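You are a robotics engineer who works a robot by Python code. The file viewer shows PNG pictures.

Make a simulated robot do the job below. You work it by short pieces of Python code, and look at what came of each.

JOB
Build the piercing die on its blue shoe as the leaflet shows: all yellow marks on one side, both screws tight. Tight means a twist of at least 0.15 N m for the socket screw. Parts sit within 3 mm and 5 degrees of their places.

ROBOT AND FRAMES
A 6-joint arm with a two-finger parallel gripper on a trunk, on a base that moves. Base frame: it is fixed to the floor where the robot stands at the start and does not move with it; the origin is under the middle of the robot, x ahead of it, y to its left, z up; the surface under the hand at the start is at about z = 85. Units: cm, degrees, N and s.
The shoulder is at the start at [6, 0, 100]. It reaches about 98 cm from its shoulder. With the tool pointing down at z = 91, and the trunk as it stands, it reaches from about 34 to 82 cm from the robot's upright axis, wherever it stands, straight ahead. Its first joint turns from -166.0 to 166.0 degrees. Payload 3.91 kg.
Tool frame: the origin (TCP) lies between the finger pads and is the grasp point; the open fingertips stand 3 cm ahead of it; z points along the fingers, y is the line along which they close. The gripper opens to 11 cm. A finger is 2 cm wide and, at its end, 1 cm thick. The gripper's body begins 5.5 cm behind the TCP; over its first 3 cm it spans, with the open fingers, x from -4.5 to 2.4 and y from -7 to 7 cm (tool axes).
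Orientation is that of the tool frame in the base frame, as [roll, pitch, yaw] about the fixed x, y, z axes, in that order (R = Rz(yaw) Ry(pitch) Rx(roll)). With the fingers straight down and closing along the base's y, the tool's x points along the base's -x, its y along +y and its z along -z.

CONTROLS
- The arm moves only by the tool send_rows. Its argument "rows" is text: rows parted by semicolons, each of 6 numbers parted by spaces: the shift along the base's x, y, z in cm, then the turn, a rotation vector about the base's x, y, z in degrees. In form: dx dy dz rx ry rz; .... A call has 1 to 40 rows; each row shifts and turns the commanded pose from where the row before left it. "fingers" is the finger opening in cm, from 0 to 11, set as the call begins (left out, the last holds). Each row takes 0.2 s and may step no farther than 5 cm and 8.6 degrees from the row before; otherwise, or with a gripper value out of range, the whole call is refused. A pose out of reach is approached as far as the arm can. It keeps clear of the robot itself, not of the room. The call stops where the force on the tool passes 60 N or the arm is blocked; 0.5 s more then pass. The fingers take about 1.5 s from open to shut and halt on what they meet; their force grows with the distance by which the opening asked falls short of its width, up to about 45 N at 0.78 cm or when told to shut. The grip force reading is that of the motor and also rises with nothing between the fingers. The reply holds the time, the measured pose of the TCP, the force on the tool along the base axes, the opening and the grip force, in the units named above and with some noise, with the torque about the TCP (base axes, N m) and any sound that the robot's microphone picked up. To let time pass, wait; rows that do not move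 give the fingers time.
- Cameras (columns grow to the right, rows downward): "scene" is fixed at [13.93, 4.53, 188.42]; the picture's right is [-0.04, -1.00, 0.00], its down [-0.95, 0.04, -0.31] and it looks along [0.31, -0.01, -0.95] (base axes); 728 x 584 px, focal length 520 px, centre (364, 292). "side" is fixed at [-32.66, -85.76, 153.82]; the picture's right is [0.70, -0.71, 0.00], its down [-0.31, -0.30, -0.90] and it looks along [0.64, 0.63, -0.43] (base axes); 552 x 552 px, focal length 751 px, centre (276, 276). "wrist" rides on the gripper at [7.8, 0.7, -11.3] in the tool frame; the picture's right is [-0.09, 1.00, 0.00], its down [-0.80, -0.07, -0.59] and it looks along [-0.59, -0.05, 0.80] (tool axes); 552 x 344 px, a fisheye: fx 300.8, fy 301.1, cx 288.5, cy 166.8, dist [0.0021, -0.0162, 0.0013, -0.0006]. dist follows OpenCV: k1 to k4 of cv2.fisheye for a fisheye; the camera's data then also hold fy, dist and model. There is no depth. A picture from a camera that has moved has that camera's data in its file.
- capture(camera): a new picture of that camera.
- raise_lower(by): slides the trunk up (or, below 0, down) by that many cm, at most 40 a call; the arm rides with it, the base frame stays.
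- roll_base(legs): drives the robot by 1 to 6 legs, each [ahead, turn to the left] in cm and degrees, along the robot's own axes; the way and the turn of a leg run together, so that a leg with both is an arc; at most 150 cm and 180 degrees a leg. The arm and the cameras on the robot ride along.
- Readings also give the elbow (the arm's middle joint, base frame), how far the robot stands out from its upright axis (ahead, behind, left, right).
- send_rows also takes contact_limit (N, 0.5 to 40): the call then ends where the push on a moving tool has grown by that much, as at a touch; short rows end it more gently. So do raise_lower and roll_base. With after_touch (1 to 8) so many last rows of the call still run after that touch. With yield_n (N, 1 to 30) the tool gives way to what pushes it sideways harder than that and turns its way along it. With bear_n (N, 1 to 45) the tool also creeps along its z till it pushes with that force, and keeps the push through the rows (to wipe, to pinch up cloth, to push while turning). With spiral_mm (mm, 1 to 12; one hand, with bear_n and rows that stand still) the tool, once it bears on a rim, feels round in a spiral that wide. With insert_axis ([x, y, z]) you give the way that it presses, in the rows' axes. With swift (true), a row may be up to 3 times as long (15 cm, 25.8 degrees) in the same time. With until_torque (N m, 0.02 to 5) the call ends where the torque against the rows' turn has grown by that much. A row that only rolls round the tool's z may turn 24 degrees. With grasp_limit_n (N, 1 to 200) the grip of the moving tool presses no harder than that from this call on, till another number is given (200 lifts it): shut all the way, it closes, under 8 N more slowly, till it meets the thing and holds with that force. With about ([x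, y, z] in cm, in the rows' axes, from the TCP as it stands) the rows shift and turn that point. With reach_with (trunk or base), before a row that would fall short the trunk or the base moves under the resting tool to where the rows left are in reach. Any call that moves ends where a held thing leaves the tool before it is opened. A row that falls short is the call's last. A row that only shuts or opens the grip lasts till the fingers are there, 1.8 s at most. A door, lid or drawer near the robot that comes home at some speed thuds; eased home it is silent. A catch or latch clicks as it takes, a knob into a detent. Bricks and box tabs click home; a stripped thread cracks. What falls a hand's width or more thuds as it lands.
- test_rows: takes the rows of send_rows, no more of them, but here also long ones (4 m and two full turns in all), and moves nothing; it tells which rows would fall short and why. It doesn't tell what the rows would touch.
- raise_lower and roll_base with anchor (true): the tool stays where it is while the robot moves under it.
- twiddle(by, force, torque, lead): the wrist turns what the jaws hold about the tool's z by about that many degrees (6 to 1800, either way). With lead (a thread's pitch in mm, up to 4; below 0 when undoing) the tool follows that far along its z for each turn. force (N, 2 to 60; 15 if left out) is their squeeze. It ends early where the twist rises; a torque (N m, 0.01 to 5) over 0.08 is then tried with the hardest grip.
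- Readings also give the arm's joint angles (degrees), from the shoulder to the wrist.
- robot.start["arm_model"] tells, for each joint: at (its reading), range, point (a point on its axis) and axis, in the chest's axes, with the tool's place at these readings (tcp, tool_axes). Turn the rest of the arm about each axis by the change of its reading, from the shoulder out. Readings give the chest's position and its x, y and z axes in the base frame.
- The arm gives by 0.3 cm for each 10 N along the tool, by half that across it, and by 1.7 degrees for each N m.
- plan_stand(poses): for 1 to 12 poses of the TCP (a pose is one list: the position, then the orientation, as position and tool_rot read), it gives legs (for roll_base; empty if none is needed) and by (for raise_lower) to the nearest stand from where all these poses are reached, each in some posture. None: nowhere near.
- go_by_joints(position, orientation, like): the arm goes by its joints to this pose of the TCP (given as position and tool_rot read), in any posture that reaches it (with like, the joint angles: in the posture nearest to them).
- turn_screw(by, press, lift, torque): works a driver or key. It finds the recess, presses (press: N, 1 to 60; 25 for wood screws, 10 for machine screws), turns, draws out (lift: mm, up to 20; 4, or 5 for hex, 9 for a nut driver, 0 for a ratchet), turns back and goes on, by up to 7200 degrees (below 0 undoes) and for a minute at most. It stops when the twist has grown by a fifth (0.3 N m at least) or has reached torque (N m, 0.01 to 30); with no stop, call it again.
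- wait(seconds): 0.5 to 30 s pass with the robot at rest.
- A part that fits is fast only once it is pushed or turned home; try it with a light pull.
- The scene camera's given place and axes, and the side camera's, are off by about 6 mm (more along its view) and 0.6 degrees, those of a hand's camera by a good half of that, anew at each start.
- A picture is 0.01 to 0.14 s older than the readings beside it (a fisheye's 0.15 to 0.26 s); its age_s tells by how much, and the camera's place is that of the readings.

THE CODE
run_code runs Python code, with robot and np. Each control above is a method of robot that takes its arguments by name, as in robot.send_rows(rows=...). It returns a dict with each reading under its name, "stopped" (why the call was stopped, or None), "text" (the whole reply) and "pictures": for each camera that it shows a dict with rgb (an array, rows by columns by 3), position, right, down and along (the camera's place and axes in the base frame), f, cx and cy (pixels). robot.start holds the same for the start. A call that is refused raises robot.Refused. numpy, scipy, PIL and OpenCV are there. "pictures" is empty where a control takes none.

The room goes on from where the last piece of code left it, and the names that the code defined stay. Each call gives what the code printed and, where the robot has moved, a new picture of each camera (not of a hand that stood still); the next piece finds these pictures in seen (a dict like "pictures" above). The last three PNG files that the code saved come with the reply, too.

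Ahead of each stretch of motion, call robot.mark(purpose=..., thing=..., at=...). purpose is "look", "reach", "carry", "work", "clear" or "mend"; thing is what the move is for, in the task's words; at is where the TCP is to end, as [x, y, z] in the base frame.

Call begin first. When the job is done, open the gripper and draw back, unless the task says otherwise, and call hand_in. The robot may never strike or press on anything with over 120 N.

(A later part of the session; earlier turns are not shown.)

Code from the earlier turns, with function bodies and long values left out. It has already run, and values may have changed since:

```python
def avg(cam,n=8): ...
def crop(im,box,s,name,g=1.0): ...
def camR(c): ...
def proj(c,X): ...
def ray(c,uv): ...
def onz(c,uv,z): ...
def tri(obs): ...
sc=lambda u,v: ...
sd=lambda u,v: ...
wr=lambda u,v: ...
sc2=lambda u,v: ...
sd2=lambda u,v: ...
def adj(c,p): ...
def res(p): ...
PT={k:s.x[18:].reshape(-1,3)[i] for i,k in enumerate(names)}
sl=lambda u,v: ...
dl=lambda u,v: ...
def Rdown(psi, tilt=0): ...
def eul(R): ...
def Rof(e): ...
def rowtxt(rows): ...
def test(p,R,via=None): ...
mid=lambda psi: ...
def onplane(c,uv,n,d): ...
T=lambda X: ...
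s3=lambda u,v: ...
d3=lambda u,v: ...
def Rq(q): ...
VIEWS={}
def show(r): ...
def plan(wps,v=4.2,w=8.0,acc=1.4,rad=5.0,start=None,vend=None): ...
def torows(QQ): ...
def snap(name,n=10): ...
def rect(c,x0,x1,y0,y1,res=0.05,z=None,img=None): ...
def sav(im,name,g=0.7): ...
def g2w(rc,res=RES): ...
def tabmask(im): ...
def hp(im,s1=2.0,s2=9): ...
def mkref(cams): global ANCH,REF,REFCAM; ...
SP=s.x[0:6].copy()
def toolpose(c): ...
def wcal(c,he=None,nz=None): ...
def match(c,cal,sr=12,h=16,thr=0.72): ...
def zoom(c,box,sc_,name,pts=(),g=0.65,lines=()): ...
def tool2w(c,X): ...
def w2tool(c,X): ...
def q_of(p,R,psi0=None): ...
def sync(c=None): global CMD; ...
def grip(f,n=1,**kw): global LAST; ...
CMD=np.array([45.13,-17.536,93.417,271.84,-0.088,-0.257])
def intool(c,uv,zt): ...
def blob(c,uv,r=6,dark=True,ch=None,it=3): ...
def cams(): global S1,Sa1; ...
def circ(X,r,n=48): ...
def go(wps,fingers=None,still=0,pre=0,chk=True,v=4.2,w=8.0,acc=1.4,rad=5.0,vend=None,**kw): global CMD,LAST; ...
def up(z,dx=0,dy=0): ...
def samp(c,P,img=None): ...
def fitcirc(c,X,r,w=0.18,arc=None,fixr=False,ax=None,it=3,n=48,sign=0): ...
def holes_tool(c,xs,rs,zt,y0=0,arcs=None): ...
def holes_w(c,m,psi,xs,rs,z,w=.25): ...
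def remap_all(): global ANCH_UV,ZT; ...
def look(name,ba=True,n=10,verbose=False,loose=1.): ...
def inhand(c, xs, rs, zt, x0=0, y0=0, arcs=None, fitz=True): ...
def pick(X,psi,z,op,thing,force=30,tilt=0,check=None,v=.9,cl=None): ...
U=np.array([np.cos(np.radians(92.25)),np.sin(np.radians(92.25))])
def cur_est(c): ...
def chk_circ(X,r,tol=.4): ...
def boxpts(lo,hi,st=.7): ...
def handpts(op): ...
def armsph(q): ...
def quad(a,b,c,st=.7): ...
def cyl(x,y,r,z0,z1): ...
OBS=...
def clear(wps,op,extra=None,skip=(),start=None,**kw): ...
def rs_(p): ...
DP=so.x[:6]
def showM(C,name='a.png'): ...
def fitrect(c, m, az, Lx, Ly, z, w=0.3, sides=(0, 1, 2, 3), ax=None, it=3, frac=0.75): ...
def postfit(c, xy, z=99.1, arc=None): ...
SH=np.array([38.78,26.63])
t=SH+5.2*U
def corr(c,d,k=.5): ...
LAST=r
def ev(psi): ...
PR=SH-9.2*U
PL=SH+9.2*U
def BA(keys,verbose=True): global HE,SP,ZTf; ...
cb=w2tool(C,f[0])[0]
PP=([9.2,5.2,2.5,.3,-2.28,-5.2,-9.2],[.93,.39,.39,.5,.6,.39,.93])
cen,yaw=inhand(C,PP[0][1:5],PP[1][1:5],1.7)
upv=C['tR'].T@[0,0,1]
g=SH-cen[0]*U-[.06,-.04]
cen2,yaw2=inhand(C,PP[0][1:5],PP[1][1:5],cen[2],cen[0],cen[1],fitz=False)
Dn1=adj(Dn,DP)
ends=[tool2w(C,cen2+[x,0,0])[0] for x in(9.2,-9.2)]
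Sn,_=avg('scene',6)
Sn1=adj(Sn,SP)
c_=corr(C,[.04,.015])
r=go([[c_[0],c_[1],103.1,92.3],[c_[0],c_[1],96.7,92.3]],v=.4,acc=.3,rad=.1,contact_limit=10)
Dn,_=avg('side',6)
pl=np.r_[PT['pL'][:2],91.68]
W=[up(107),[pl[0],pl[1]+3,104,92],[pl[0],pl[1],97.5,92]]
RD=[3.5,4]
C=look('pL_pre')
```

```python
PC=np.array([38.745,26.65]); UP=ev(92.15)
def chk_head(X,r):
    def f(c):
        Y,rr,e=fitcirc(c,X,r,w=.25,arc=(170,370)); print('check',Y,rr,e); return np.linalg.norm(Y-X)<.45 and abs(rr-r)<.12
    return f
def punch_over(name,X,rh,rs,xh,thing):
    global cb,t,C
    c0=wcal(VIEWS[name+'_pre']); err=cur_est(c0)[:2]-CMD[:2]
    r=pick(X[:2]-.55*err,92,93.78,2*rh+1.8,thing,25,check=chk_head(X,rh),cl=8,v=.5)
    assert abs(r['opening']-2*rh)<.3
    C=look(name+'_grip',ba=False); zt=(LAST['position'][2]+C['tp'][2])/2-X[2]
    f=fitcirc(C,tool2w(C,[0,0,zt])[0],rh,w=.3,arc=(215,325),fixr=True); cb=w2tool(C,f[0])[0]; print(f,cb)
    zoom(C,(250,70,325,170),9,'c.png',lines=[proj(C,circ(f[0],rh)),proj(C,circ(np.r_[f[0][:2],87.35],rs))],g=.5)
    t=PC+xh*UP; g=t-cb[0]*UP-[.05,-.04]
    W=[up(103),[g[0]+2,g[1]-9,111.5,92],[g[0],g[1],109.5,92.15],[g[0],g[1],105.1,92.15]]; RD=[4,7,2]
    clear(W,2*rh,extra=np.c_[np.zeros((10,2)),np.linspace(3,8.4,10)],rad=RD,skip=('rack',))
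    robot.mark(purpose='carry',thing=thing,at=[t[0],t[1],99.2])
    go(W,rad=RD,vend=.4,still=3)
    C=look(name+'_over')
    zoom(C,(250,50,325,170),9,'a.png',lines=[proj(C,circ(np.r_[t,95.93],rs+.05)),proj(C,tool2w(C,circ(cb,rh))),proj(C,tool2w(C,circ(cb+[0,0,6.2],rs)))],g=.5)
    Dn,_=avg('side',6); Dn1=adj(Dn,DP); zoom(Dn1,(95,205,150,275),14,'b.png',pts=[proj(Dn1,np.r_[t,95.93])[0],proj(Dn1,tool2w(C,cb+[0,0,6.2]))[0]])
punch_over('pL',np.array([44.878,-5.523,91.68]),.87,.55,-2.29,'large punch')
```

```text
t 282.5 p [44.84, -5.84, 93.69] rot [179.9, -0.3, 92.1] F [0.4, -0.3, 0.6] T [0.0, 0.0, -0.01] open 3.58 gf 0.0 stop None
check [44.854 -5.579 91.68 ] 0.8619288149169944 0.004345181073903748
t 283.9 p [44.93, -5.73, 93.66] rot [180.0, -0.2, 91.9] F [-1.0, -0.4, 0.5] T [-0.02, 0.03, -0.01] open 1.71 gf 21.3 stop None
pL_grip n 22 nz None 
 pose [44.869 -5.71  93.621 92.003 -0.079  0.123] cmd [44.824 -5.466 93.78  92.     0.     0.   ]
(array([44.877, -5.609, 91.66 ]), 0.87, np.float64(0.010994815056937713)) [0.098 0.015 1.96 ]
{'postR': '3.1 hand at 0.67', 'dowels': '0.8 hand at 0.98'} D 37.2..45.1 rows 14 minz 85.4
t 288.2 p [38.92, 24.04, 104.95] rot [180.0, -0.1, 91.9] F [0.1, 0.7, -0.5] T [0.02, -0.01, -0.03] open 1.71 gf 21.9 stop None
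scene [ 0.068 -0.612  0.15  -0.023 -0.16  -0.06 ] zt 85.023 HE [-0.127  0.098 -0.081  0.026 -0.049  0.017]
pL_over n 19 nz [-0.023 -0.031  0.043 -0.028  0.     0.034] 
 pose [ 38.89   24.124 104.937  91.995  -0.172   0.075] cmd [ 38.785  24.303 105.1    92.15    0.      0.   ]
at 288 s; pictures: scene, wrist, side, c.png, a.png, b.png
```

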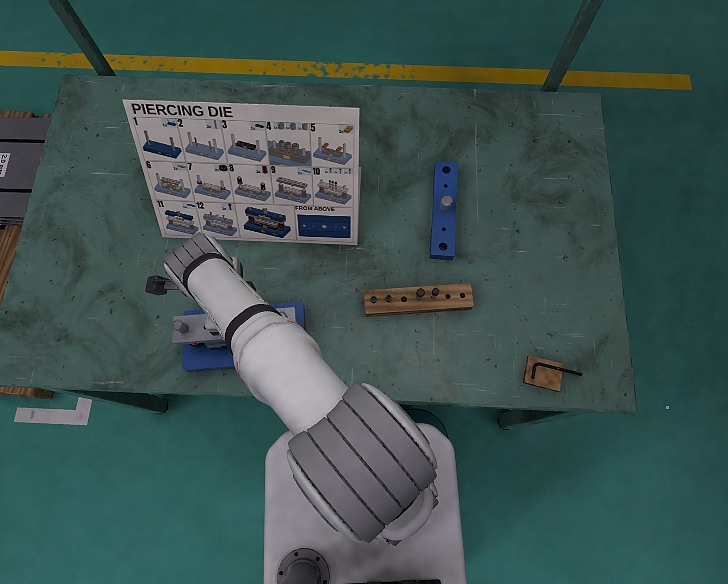

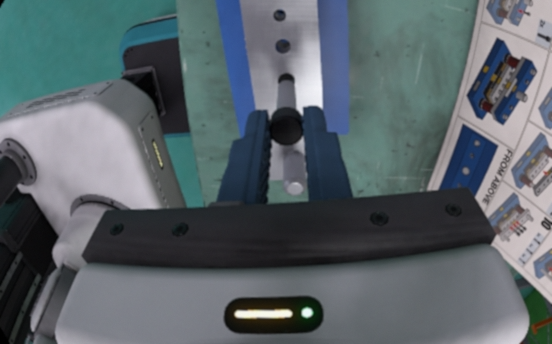

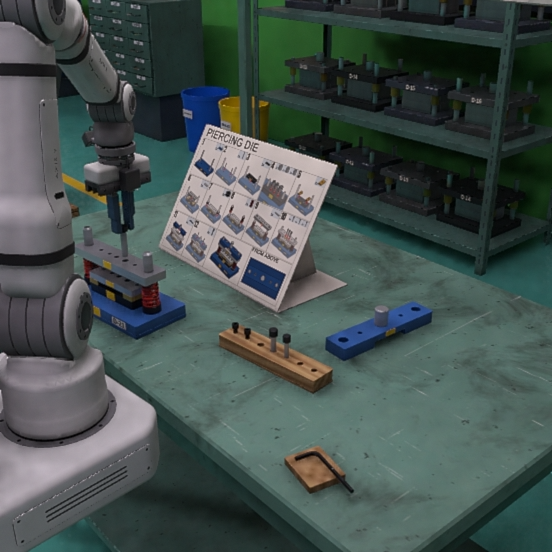

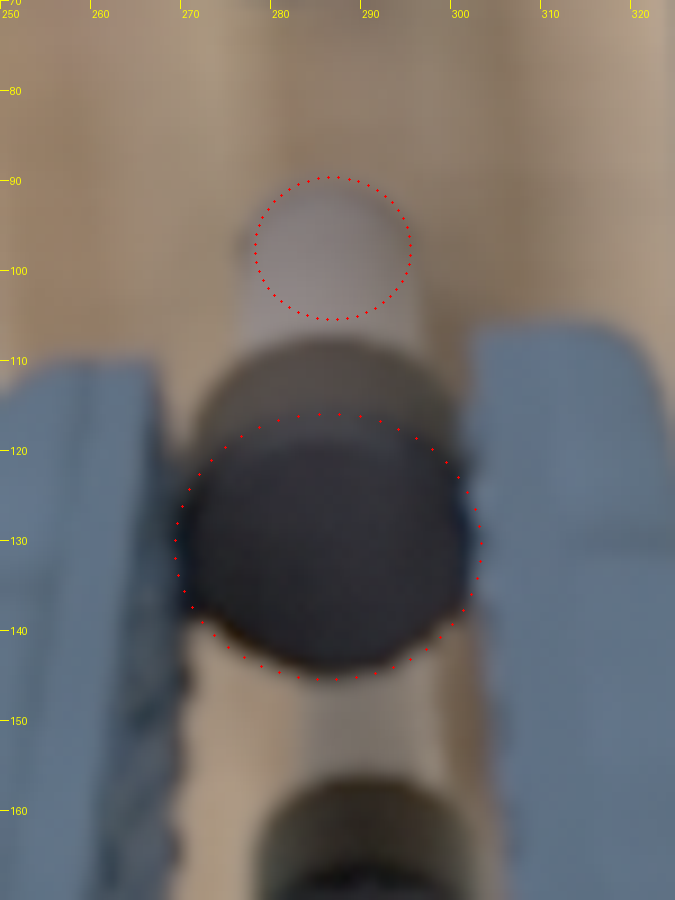

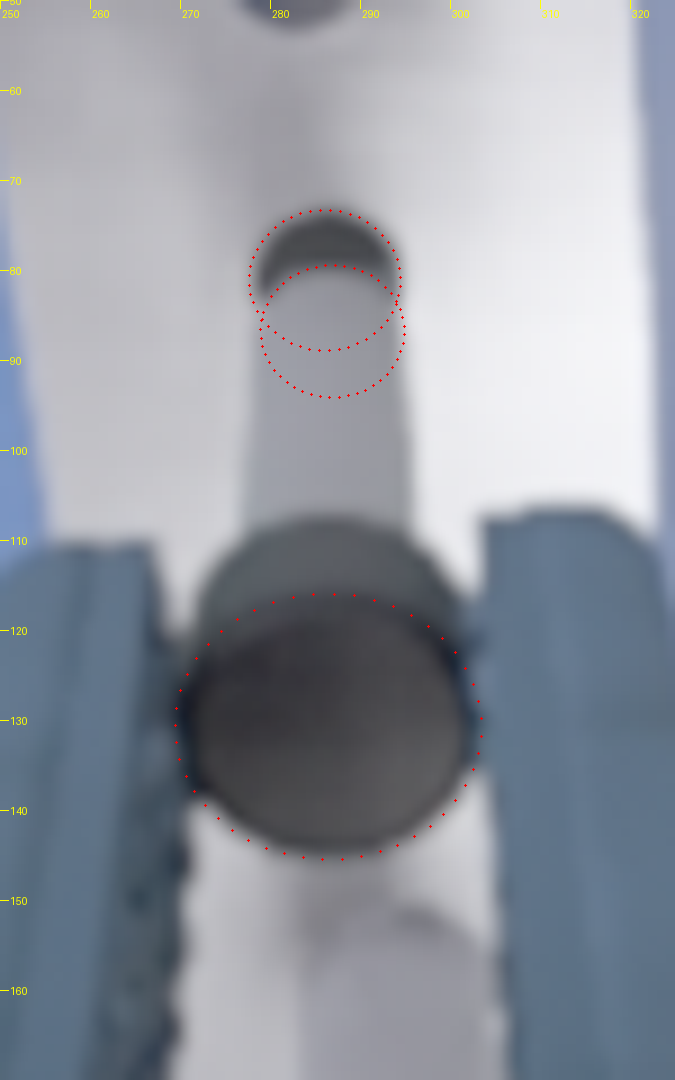

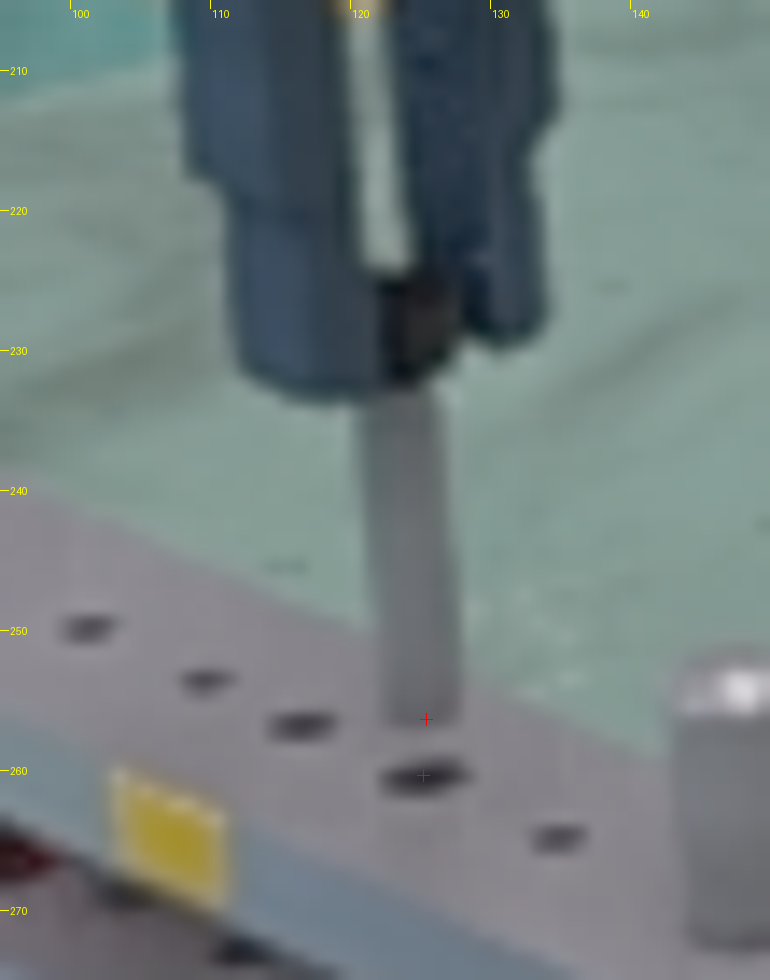

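```python
c_=corr(C,[-.03,.11])
r=go([[c_[0],c_[1],104.6,92.15],[c_[0],c_[1],98.6,92.15]],v=.35,acc=.3,rad=.1,contact_limit=8)
C=look('pL_in',ba=False)
Dn,_=avg('side',6); zoom(Dn,(85,225,165,305),11,'b.png')
```

```text
err [ 0.117 -0.213] want [38.872 24.2  ] cmd [38.793 24.307]
t 289.9 p [38.91, 23.95, 104.01] rot [179.9, -0.1, 91.9] F [0.0, 0.0, 1.2] T [-0.03, -0.04, 0.0] open 1.71 gf 21.9 stop stopped in row 6: the force on the tool changed by as much as was asked; the commanded pose now lies on the row's line, as far along as the tool got
pL_in n 17 nz None 
 pose [ 38.896  24.175 103.99   91.919  -0.149   0.031] cmd [ 38.793  24.307 104.009  92.15    0.      0.   ]
at 290 s; pictures: scene, wrist, side, b.png
```

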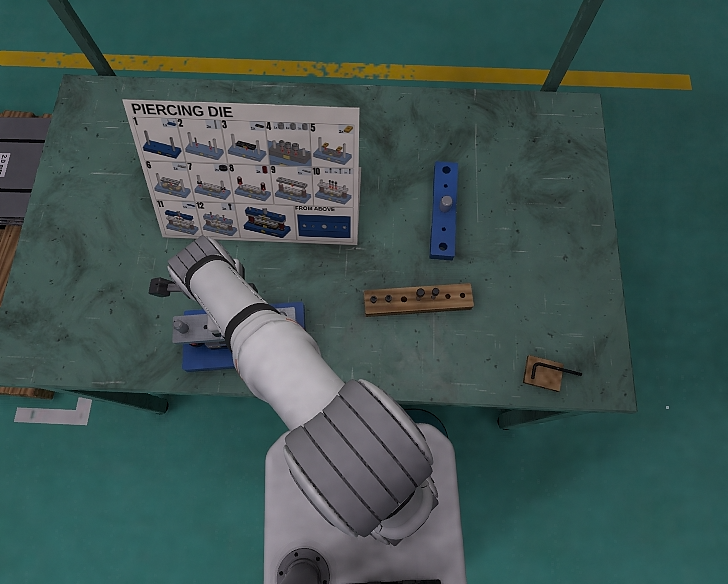

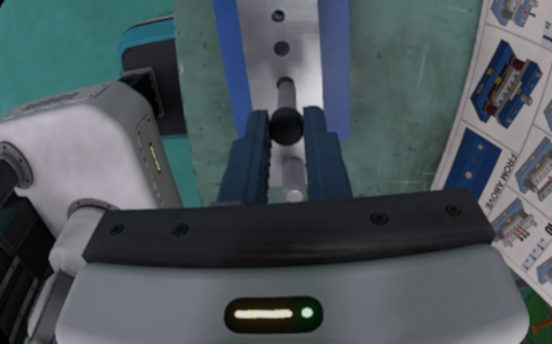

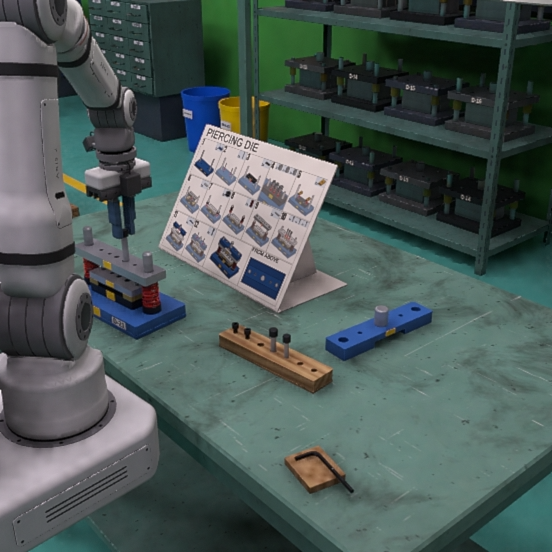

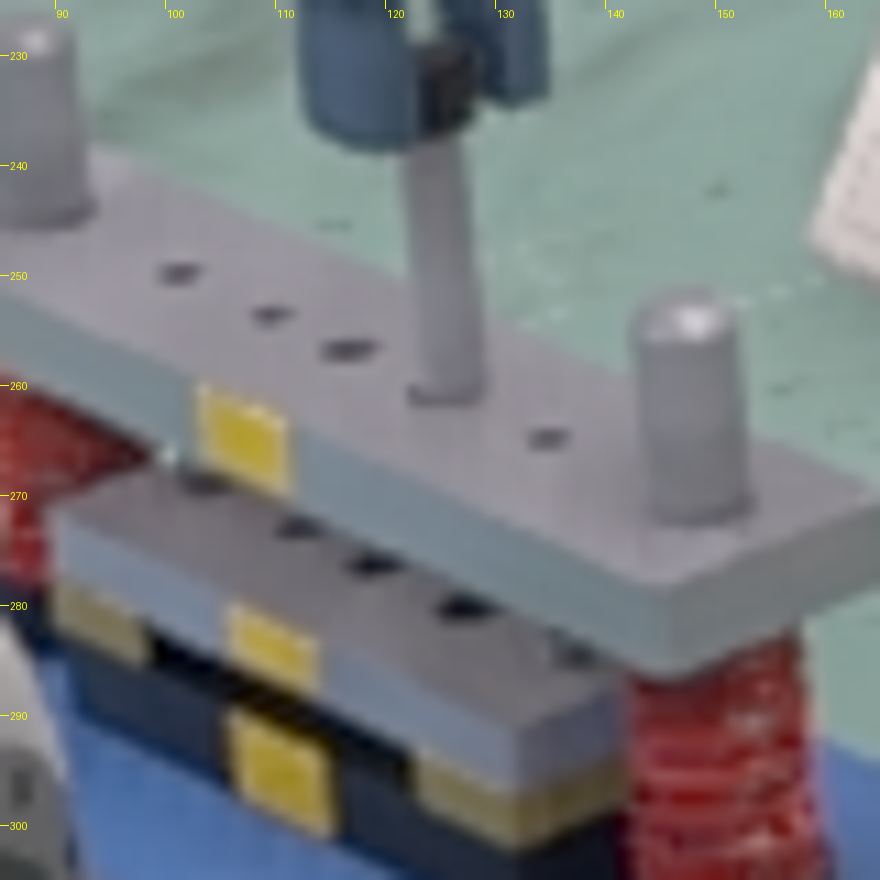

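```python
def hole_from_neigh(c,xs,rs,xh,z=95.93):
    Hs=[fitcirc(c,np.r_[PC+x*UP,z],r,w=.25)[0][:2]-(x-xh)*UP for x,r in zip(xs,rs)]; print(Hs); return np.mean(Hs,0)
hh=hole_from_neigh(C,[2.5,.3],[.41,.51],-2.29); tip=tool2w(C,cb+[0,-.03,6.2])[0]; print(hh,tip,hh-tip[:2])
zoom(C,(260,55,315,120),14,'a.png',lines=[proj(C,circ(np.r_[hh,95.93],.6)),proj(C,circ(tip,.55))],g=.5)
```

```text
[array([38.822, 24.478]), array([38.825, 24.492])]
[38.823 24.485] [38.872 24.294 95.83 ] [-0.049  0.191]
at 290 s; pictures: a.png
```

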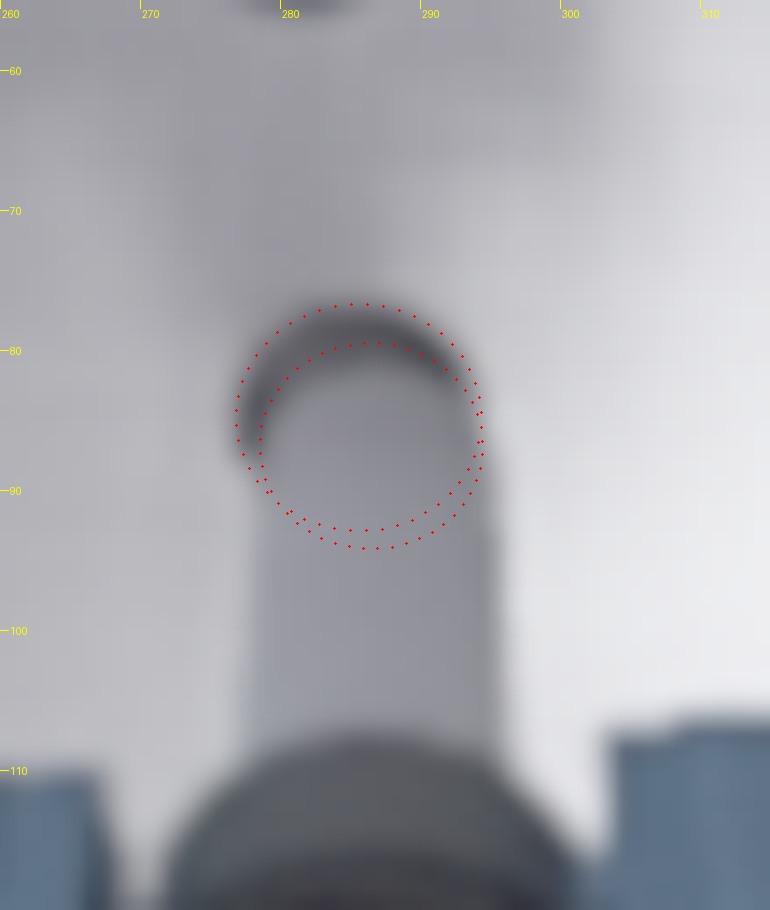

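```python
robot.mark(purpose='mend',thing='large punch',at=[38.85,24.25,104.2])
r=go([[CMD[0]-.04,CMD[1]+.14,104.25,92.15]],v=.2,acc=.2,still=3)
C=look('pL_2',ba=False); hh=hole_from_neigh(C,[2.5,.3],[.41,.51],-2.29); tip=tool2w(C,cb+[-.02,-.03,6.1])[0]; print(hh,tip,hh-tip[:2])
zoom(C,(260,55,315,120),14,'a.png',lines=[proj(C,circ(np.r_[hh,95.93],.6)),proj(C,circ(tip,.55))],g=.5)
```

```text
t 291.1 p [38.94, 24.1, 104.4] rot [180.0, -0.2, 91.9] F [0.4, 0.4, -0.7] T [-0.03, -0.03, 0.02] open 1.71 gf 21.0 stop None
pL_2 n 17 nz None 
 pose [ 38.768  24.245 104.323  91.956  -0.199   0.044] cmd [ 38.753  24.447 104.25   92.15    0.      0.   ]
[array([38.79 , 24.396]), array([38.798, 24.409])]
[38.794 24.402] [38.743 24.35  96.263] [0.051 0.052]
at 291 s; pictures: scene, wrist, side, a.png
```

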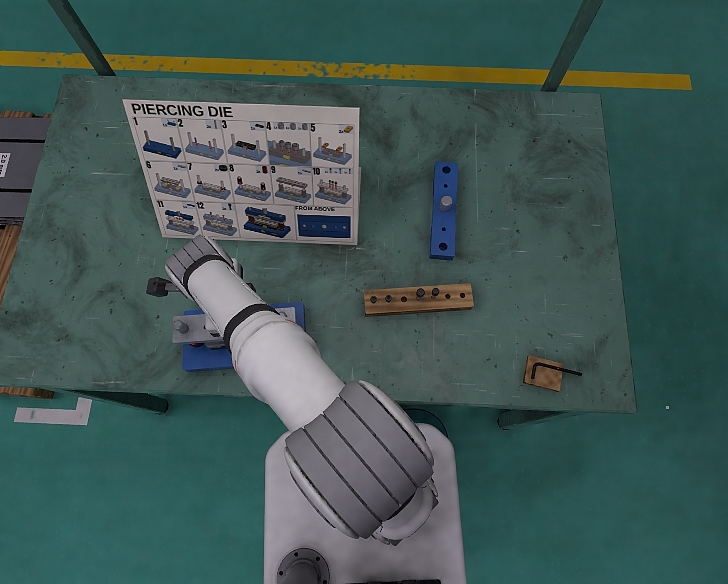

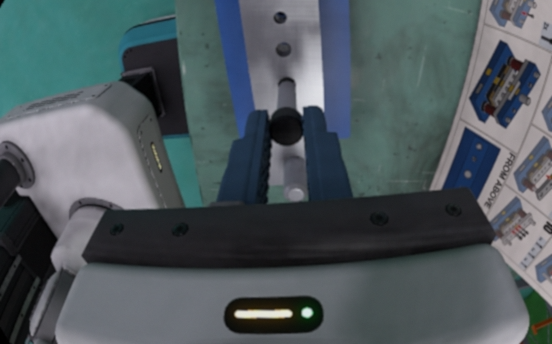

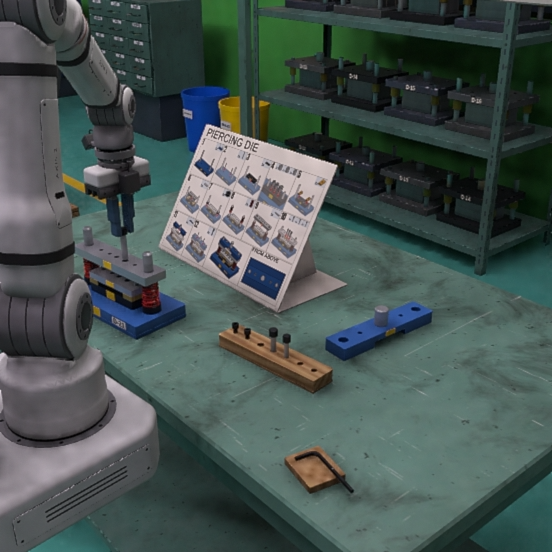

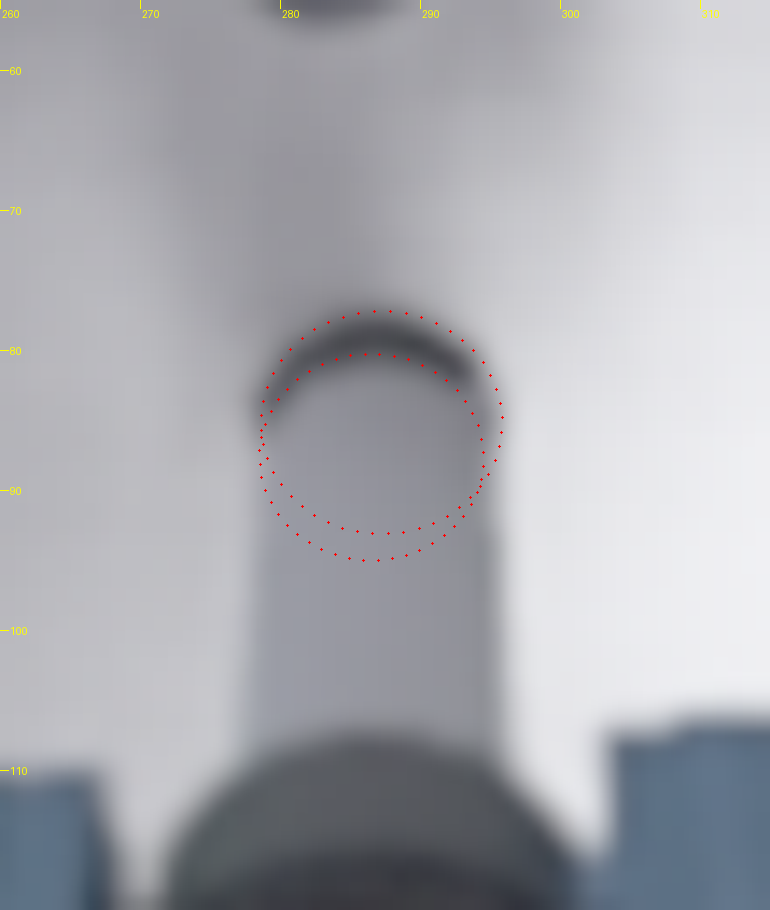

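```python
CMD[:2]+=[.05,-.16]
def corr(c,d,k=.7):
    q=cur_est(c); err=q[:2]-CMD[:2]; want=q[:2]+np.array(d[:2]); c_=want-k*err; print('err',err,'want',want,'cmd',c_); return c_
robot.mark(purpose='carry',thing='large punch',at=[38.85,24.25,99.2])
c_=CMD[:2]+[.03,.04]
r=go([[c_[0],c_[1],104.05,92.15],[c_[0],c_[1],98.6,92.15]],v=.35,acc=.2,rad=.05,contact_limit=9)
C=look('pL_in2',ba=False)
Dn,_=avg('side',6); zoom(Dn,(85,225,165,305),11,'b.png')
```

```text
t 295.4 p [38.97, 24.22, 99.07] rot [179.9, 0.0, 91.9] F [-0.1, -2.9, 1.8] T [-0.08, 0.01, -0.01] open 1.71 gf 21.7 stop stopped in row 18: the force on the tool changed by as much as was asked; the commanded pose now lies on the row's line, as far along as the tool got
pL_in2 n 10 nz None 
 pose [38.741 24.355 99.042 91.797  0.002  0.176] cmd [38.833 24.327 99.069 92.15   0.     0.   ]
at 295 s; pictures: scene, wrist, side, b.png
```

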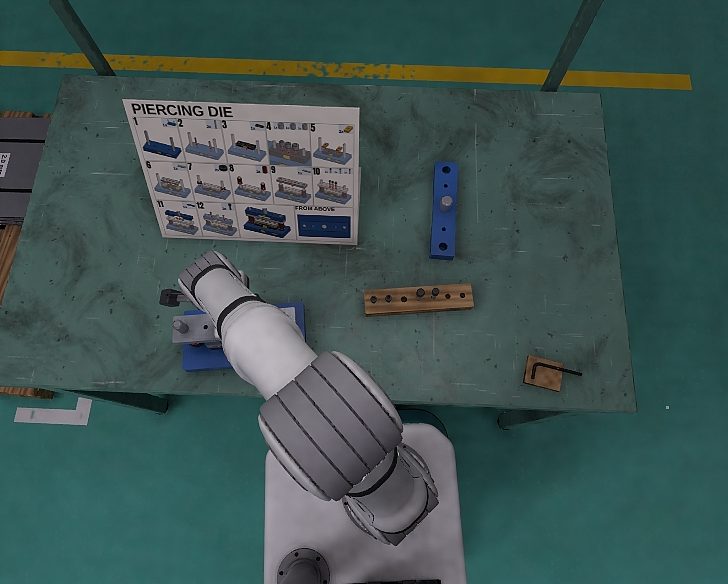

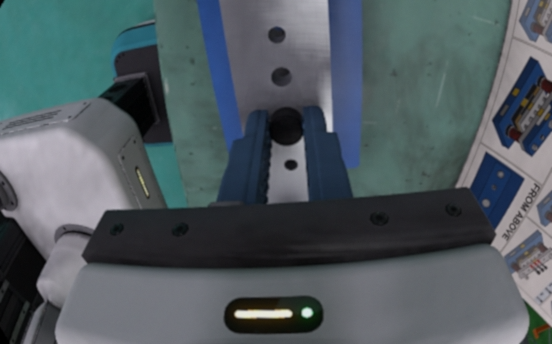

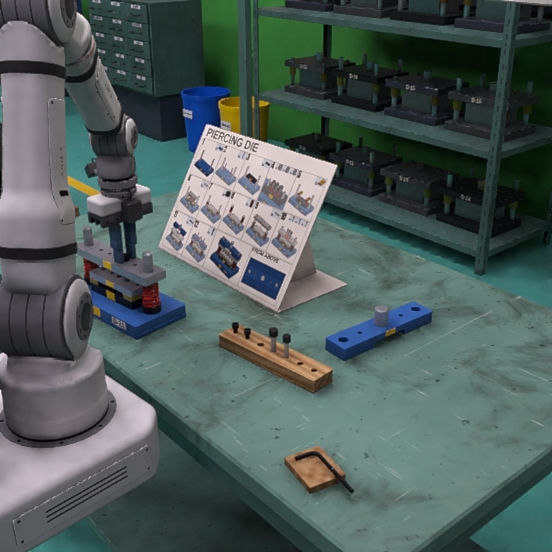

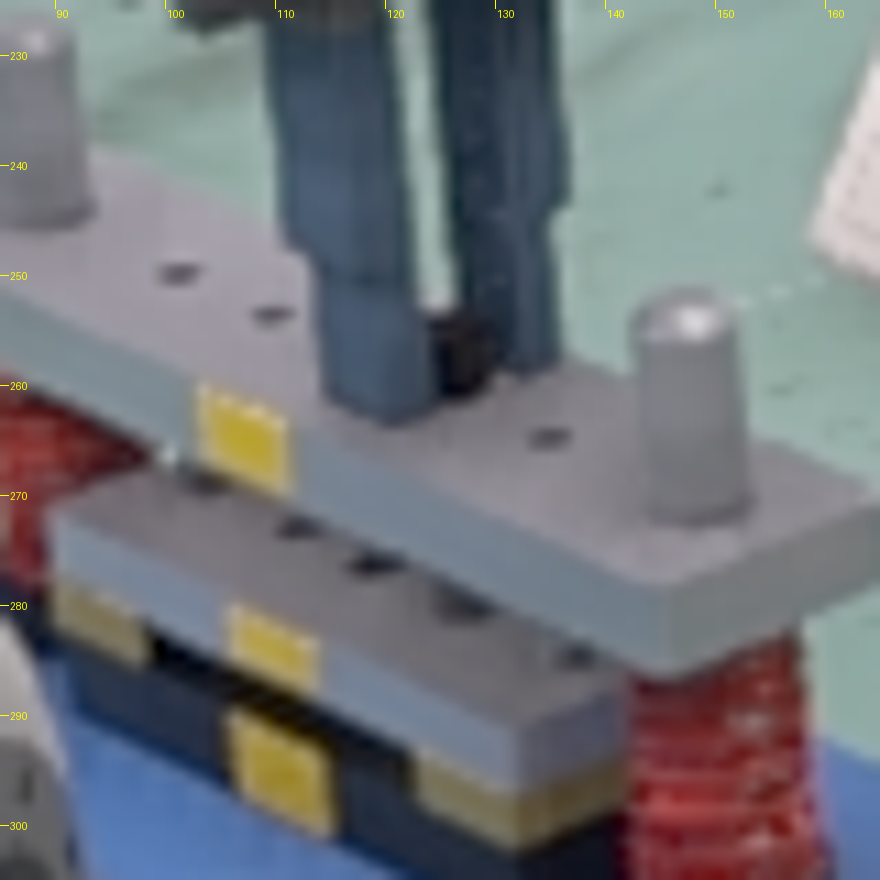

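```python
robot.mark(purpose='clear',thing='large punch',at=[38.8,24.3,106])
grip(3.4)
def punch_pre(name,X,rh,thing):
    global C
    W=[up(107),[X[0],X[1]+3,104,92],[X[0],X[1],97.5,92]]; RD=[3.5,4]
    robot.mark(purpose='reach',thing=thing,at=[X[0],X[1],93.8])
    go(W,rad=RD,vend=.5,still=3)
    C=look(name+'_pre'); f=fitcirc(C,X,rh,w=.25,arc=(150,390)); print(f); assert np.linalg.norm(f[0]-X)<.3 and abs(f[1]-rh)<.08; return f[0]
X=punch_pre('pM',np.array([44.956,-8.504,91.68]),.77,'middle punch')
punch_over('pM',X,.76,.45,.3,'middle punch')
hh=hole_from_neigh(C,[5.2,2.5],[.4,.41],.3); tip=tool2w(C,cb+[0,-.02,6.15])[0]; print(hh,tip,hh-tip[:2])
```

```text
t 296.2 p [38.83, 24.41, 98.87] rot [179.9, 0.0, 91.9] F [0.9, -0.3, 0.2] T [0.01, 0.0, 0.0] open 3.4 gf 0.1 stop None
t 300.1 p [44.92, -8.48, 97.45] rot [179.9, 0.0, 91.9] F [-0.2, -0.2, -1.0] T [-0.01, 0.02, -0.02] open 3.4 gf 0.1 stop None
scene [ 0.06  -0.617  0.16  -0.019 -0.161 -0.059] zt 85.022 HE [-0.128  0.1   -0.083  0.024 -0.048  0.011]
pM_pre n 20 nz [ 0.036 -0.027  0.002 -0.002  0.01  -0.005] 
 pose [44.951 -8.373 97.457 91.97  -0.043  0.086] cmd [44.956 -8.504 97.5   92.     0.     0.   ]
(array([44.968, -8.531, 91.68 ]), np.float64(0.7642053385393666), np.float64(0.005860315727426746))
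t 302.3 p [44.9, -8.58, 93.76] rot [179.9, 0.0, 91.9] F [-0.1, -0.3, 0.2] T [0.0, -0.03, -0.01] open 3.4 gf 0.1 stop None
check [44.977 -8.456 91.68 ] 0.7524357746347725 0.004322084442271612
t 303.6 p [44.95, -8.48, 93.74] rot [180.0, 0.0, 91.9] F [0.2, -0.4, 0.1] T [0.01, -0.03, -0.02] open 1.49 gf 22.2 stop None
pM_grip n 18 nz None 
 pose [44.991 -8.474 93.707 91.967  0.046  0.092] cmd [44.977 -8.579 93.78  92.     0.     0.   ]
(array([45.016, -8.546, 91.664]), 0.76, np.float64(0.005772211467224255)) [-0.071  0.026  2.044]
{'postR': '3.2 hand at 0.67', 'dowels': '0.8 hand at 0.98'} D 37.9..46.4 rows 15 minz 85.4
t 308.1 p [38.67, 26.97, 105.02] rot [179.9, 0.0, 91.9] F [0.3, -0.7, -0.4] T [-0.02, -0.02, -0.02] open 1.49 gf 22.2 stop None
scene [ 0.061 -0.626  0.159 -0.015 -0.161 -0.058] zt 85.022 HE [-0.129  0.1   -0.084  0.027 -0.045  0.011]
pM_over n 13 nz [-0.068 -0.006 -0.03   0.001  0.03  -0.021] 
 pose [ 38.627  27.017 104.941  92.026   0.003   0.06 ] cmd [ 38.681  27.061 105.1    92.15    0.      0.   ]
[array([38.752, 26.957]), array([38.749, 26.973])]
[38.75  26.965] [38.626 26.946 96.748] [0.124 0.019]
at 308 s; pictures: scene, wrist, side, c.png, a.png, b.png
```

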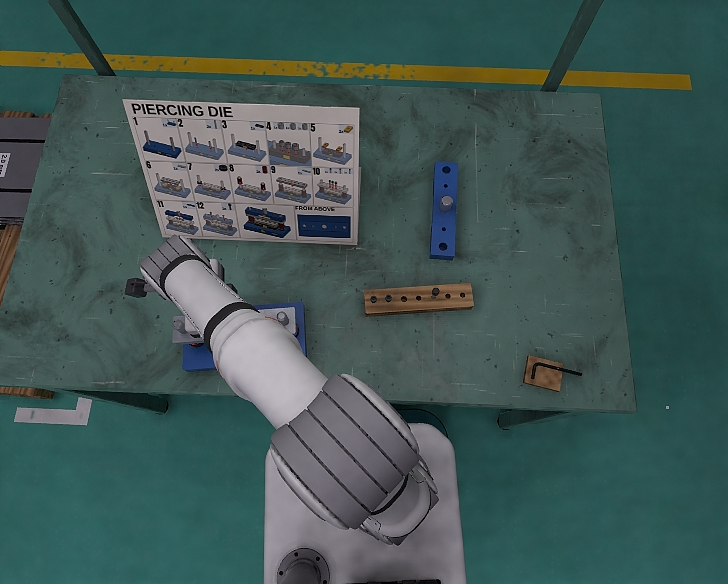

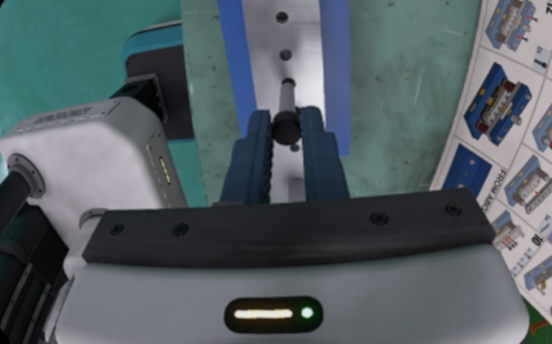

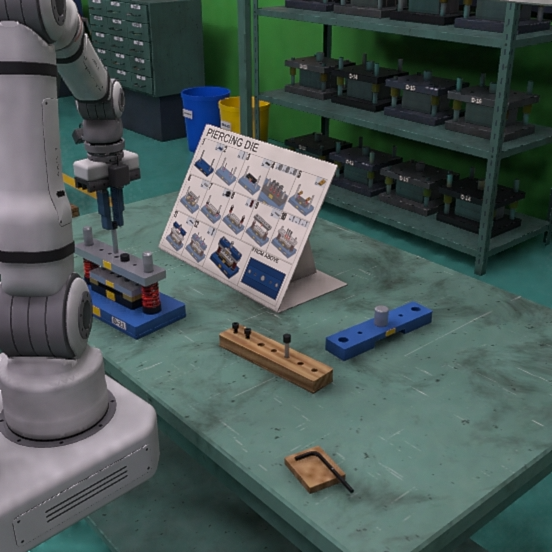

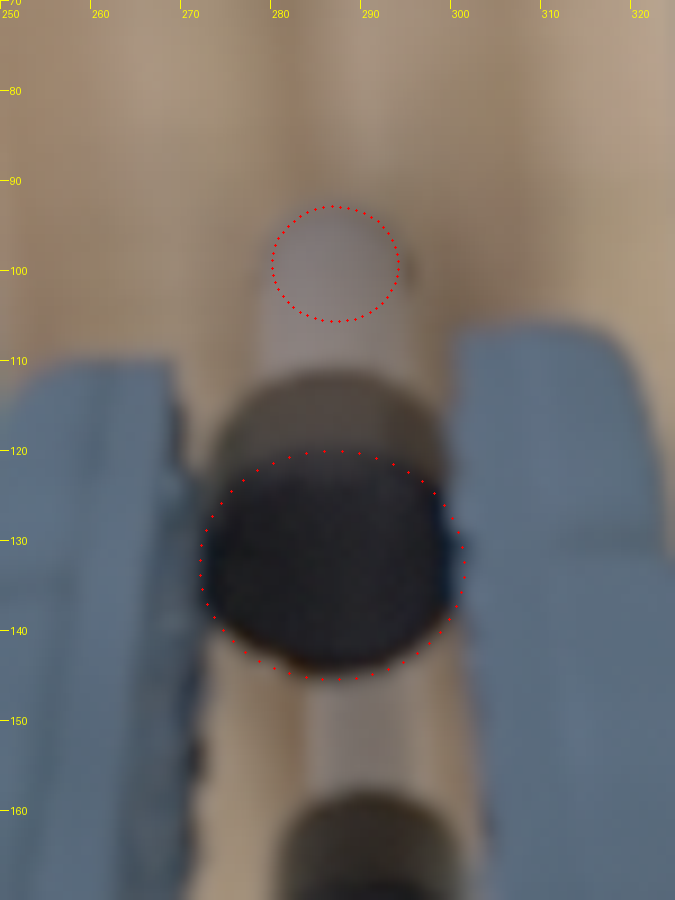

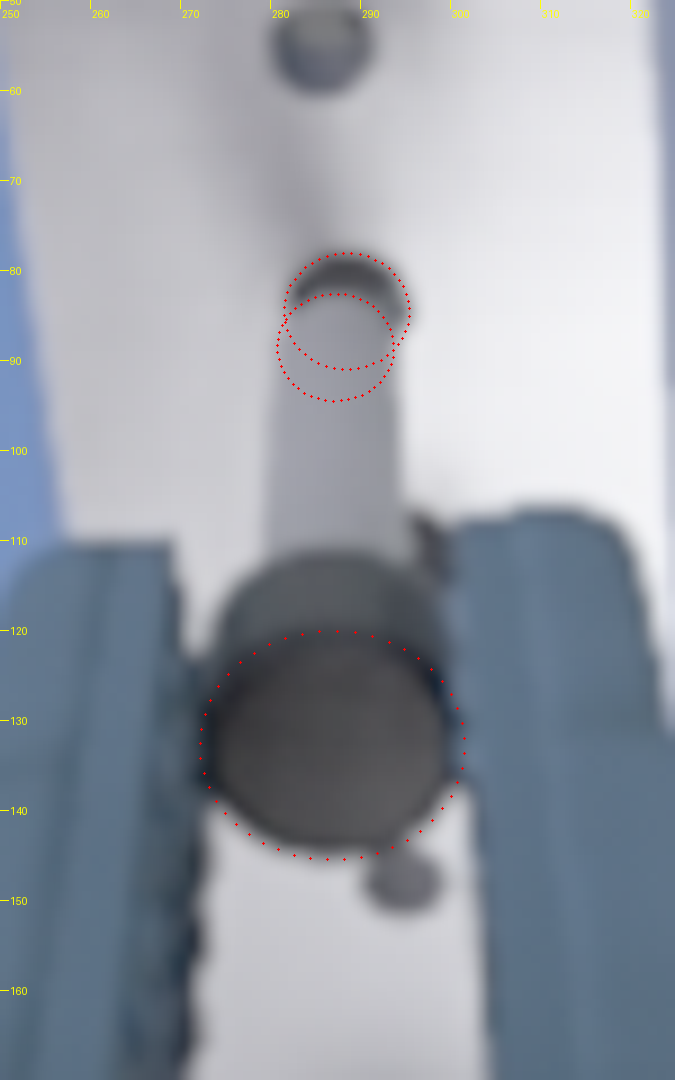

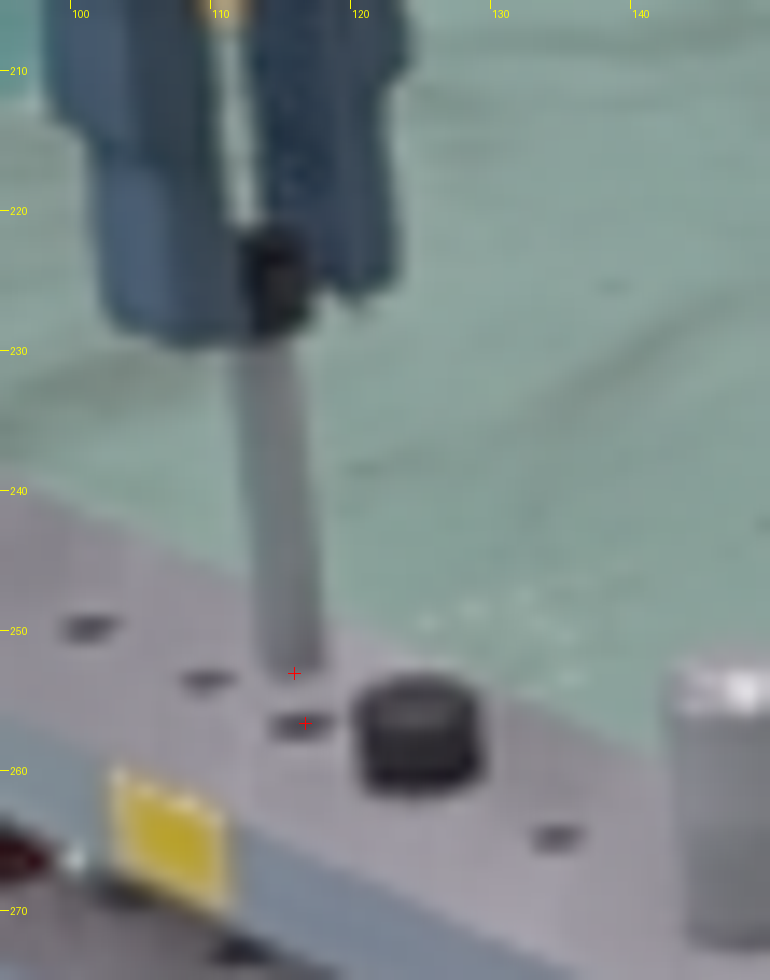

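```python
c_=corr(C,[.12,.02]); print(c_, CMD)
r=go([[c_[0],c_[1],104.6,92.15],[c_[0],c_[1],98.6,92.15]],v=.35,acc=.3,rad=.1,contact_limit=9)
print(LAST['text'][:900] if isinstance(LAST,dict) else r)
```

```text
err [-0.037 -0.062] want [38.764 27.018] cmd [38.79  27.062]
[38.79  27.062] [ 38.681  27.061 105.1    92.15    0.      0.   ]
t 312.7 p [38.84, 27.09, 99.11] rot [179.9, 0.0, 91.9] F [0.0, -0.6, 1.8] T [-0.01, 0.04, -0.01] open 1.49 gf 22.5 stop stopped in row 20: the force on the tool changed by as much as was asked; the commanded pose now lies on the row's line, as far along as the tool got
clock: 312.7
position: [38.84, 27.09, 99.11]
tool_rot: [179.9, 0.0, 91.9]
contact_force: [0.0, -0.6, 1.8]
ft_torque: [-0.01, 0.04, -0.01]
opening: 1.49
gripper_force: 22.5
joint angles: [-42.5, 11.2, 0.0, 124.6, 0.0, 44.3, 130.6]
elbow: [17.76, 7.88, 143.62]
joints allow a turn about the tool's z of: [40.0, -300.0]
trunk travel left (down, up): [-47.5, 13.5]
robot x, y, heading: [3.51, 0.14, 0.1]
stands out: [41.5, 26.0, 37.3, 26.3]
chest position: [3.3, -0.03, 105.04]
chest axes: [[1.0, 0.0, 0.0], [0.0, 1.0, 0.0], [0.0, 0.0, 1.0]]
stops so far: 1
stopped in row 20: the force on the tool changed by as much as was asked; the commanded pose now lies on the row's line, as far along as the tool got
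at 313 s; pictures: scene, wrist, side
```

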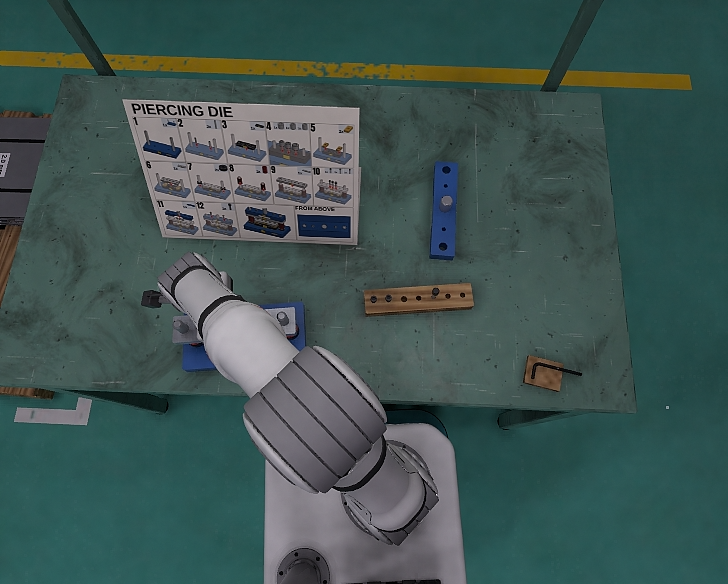

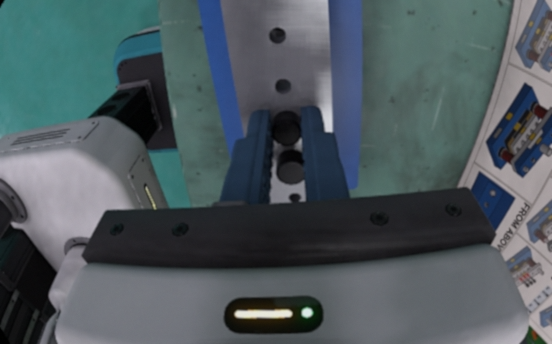

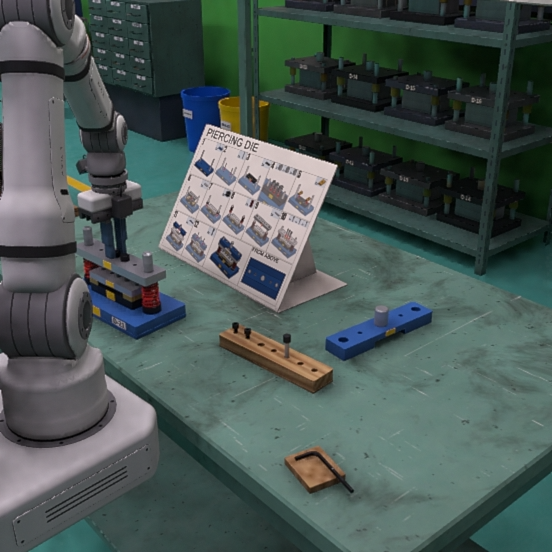

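```python
import inspect
robot.mark(purpose='clear',thing='middle punch',at=[38.8,27.0,107])
grip(3.2)
X=punch_pre('pS',np.array([45.029,-11.489,91.68]),.67,'small punch'); print(X)
```

```text
t 313.3 p [38.85, 27.1, 99.09] rot [180.0, 0.0, 91.9] F [-0.2, 0.2, -0.5] T [-0.02, 0.0, 0.0] open 3.2 gf 0.2 stop None
t 317.6 p [45.08, -11.44, 97.41] rot [180.0, 0.0, 91.9] F [-0.5, -0.5, 0.0] T [-0.05, 0.02, -0.02] open 3.2 gf 0.1 stop None
scene [ 0.05  -0.622  0.15  -0.016 -0.168 -0.06 ] zt 85.022 HE [-0.131  0.1   -0.084  0.027 -0.044  0.012]
pS_pre n 28 nz [ 0.026 -0.058 -0.006  0.015  0.001  0.001] 
 pose [ 45.014 -11.373  97.433  91.961   0.035   0.153] cmd [ 45.029 -11.489  97.5    92.      0.      0.   ]
(array([ 45.095, -11.535,  91.68 ]), np.float64(0.6642314573728397), np.float64(0.010553344327118434))
[ 45.095 -11.535  91.68 ]
at 318 s; pictures: scene, wrist, side
```

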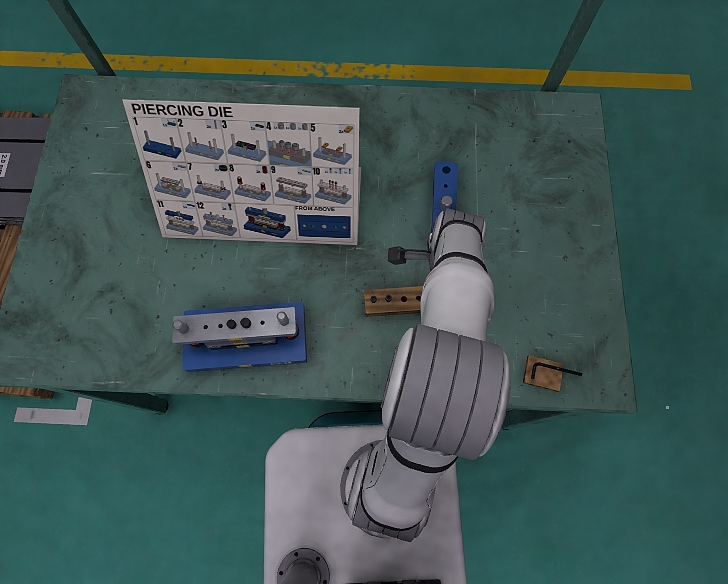

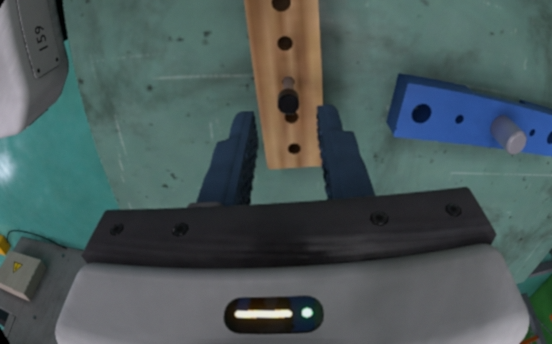

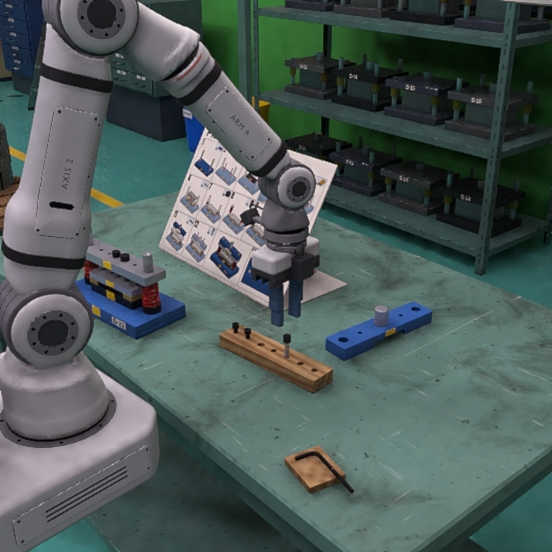

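```python
src=inspect.getsource(punch_over).replace("g=t-cb[0]*UP-[.05,-.04]","g=t-cb[0]*UP+[.04,0]")
exec(src)
punch_over('pS',X,.66,.35,2.5,'small punch')
hh=hole_from_neigh(C,[5.2],[.4],2.5); tip=tool2w(C,cb+[0,-.02,6.15])[0]; print('hole',hh,'nominal',t,'tip',tip,'d',hh-tip[:2])
```

```text
t 319.8 p [45.12, -11.53, 93.62] rot [179.9, 0.0, 91.9] F [0.2, 0.0, 0.1] T [0.01, -0.01, 0.01] open 3.2 gf 0.0 stop None
check [ 45.133 -11.472  91.68 ] 0.6651842034144544 0.006141225569747333
t 321.2 p [45.09, -11.56, 93.57] rot [180.0, 0.0, 91.9] F [0.3, -0.5, -0.7] T [0.02, -0.01, 0.01] open 1.27 gf 22.6 stop None
pS_grip n 20 nz None 
 pose [ 45.115 -11.513  93.659  92.059  -0.015   0.083] cmd [ 45.088 -11.584  93.78   92.      0.      0.   ]
(array([ 45.117, -11.493,  91.724]), 0.66, np.float64(0.009686528102794023)) [0.019 0.006 1.934]
{'postR': '3.1 hand at 0.65', 'postL': '5.7 hand at 0.98', 'dowels': '0.8 hand at 0.98'} D 38.8..47.5 rows 16 minz 85.4
t 325.9 p [38.75, 29.1, 105.14] rot [180.0, 0.0, 91.9] F [-0.1, -0.2, -0.2] T [0.02, 0.02, -0.03] open 1.27 gf 22.0 stop None
scene [ 0.041 -0.632  0.146 -0.011 -0.173 -0.058] zt 85.022 HE [-0.131  0.1   -0.082  0.027 -0.043  0.014]
pS_over n 16 nz [-0.014  0.022 -0.117  0.019  0.002 -0.036] 
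 pose [ 38.657  29.092 105.137  92.034   0.002   0.112] cmd [ 38.692  29.13  105.1    92.15    0.      0.   ]
[array([38.679, 29.149])]
hole [38.679 29.149] nominal [38.651 29.148] tip [38.626 29.109 97.053] d [0.053 0.04 ]
at 326 s; pictures: scene, wrist, side, c.png, a.png, b.png
```

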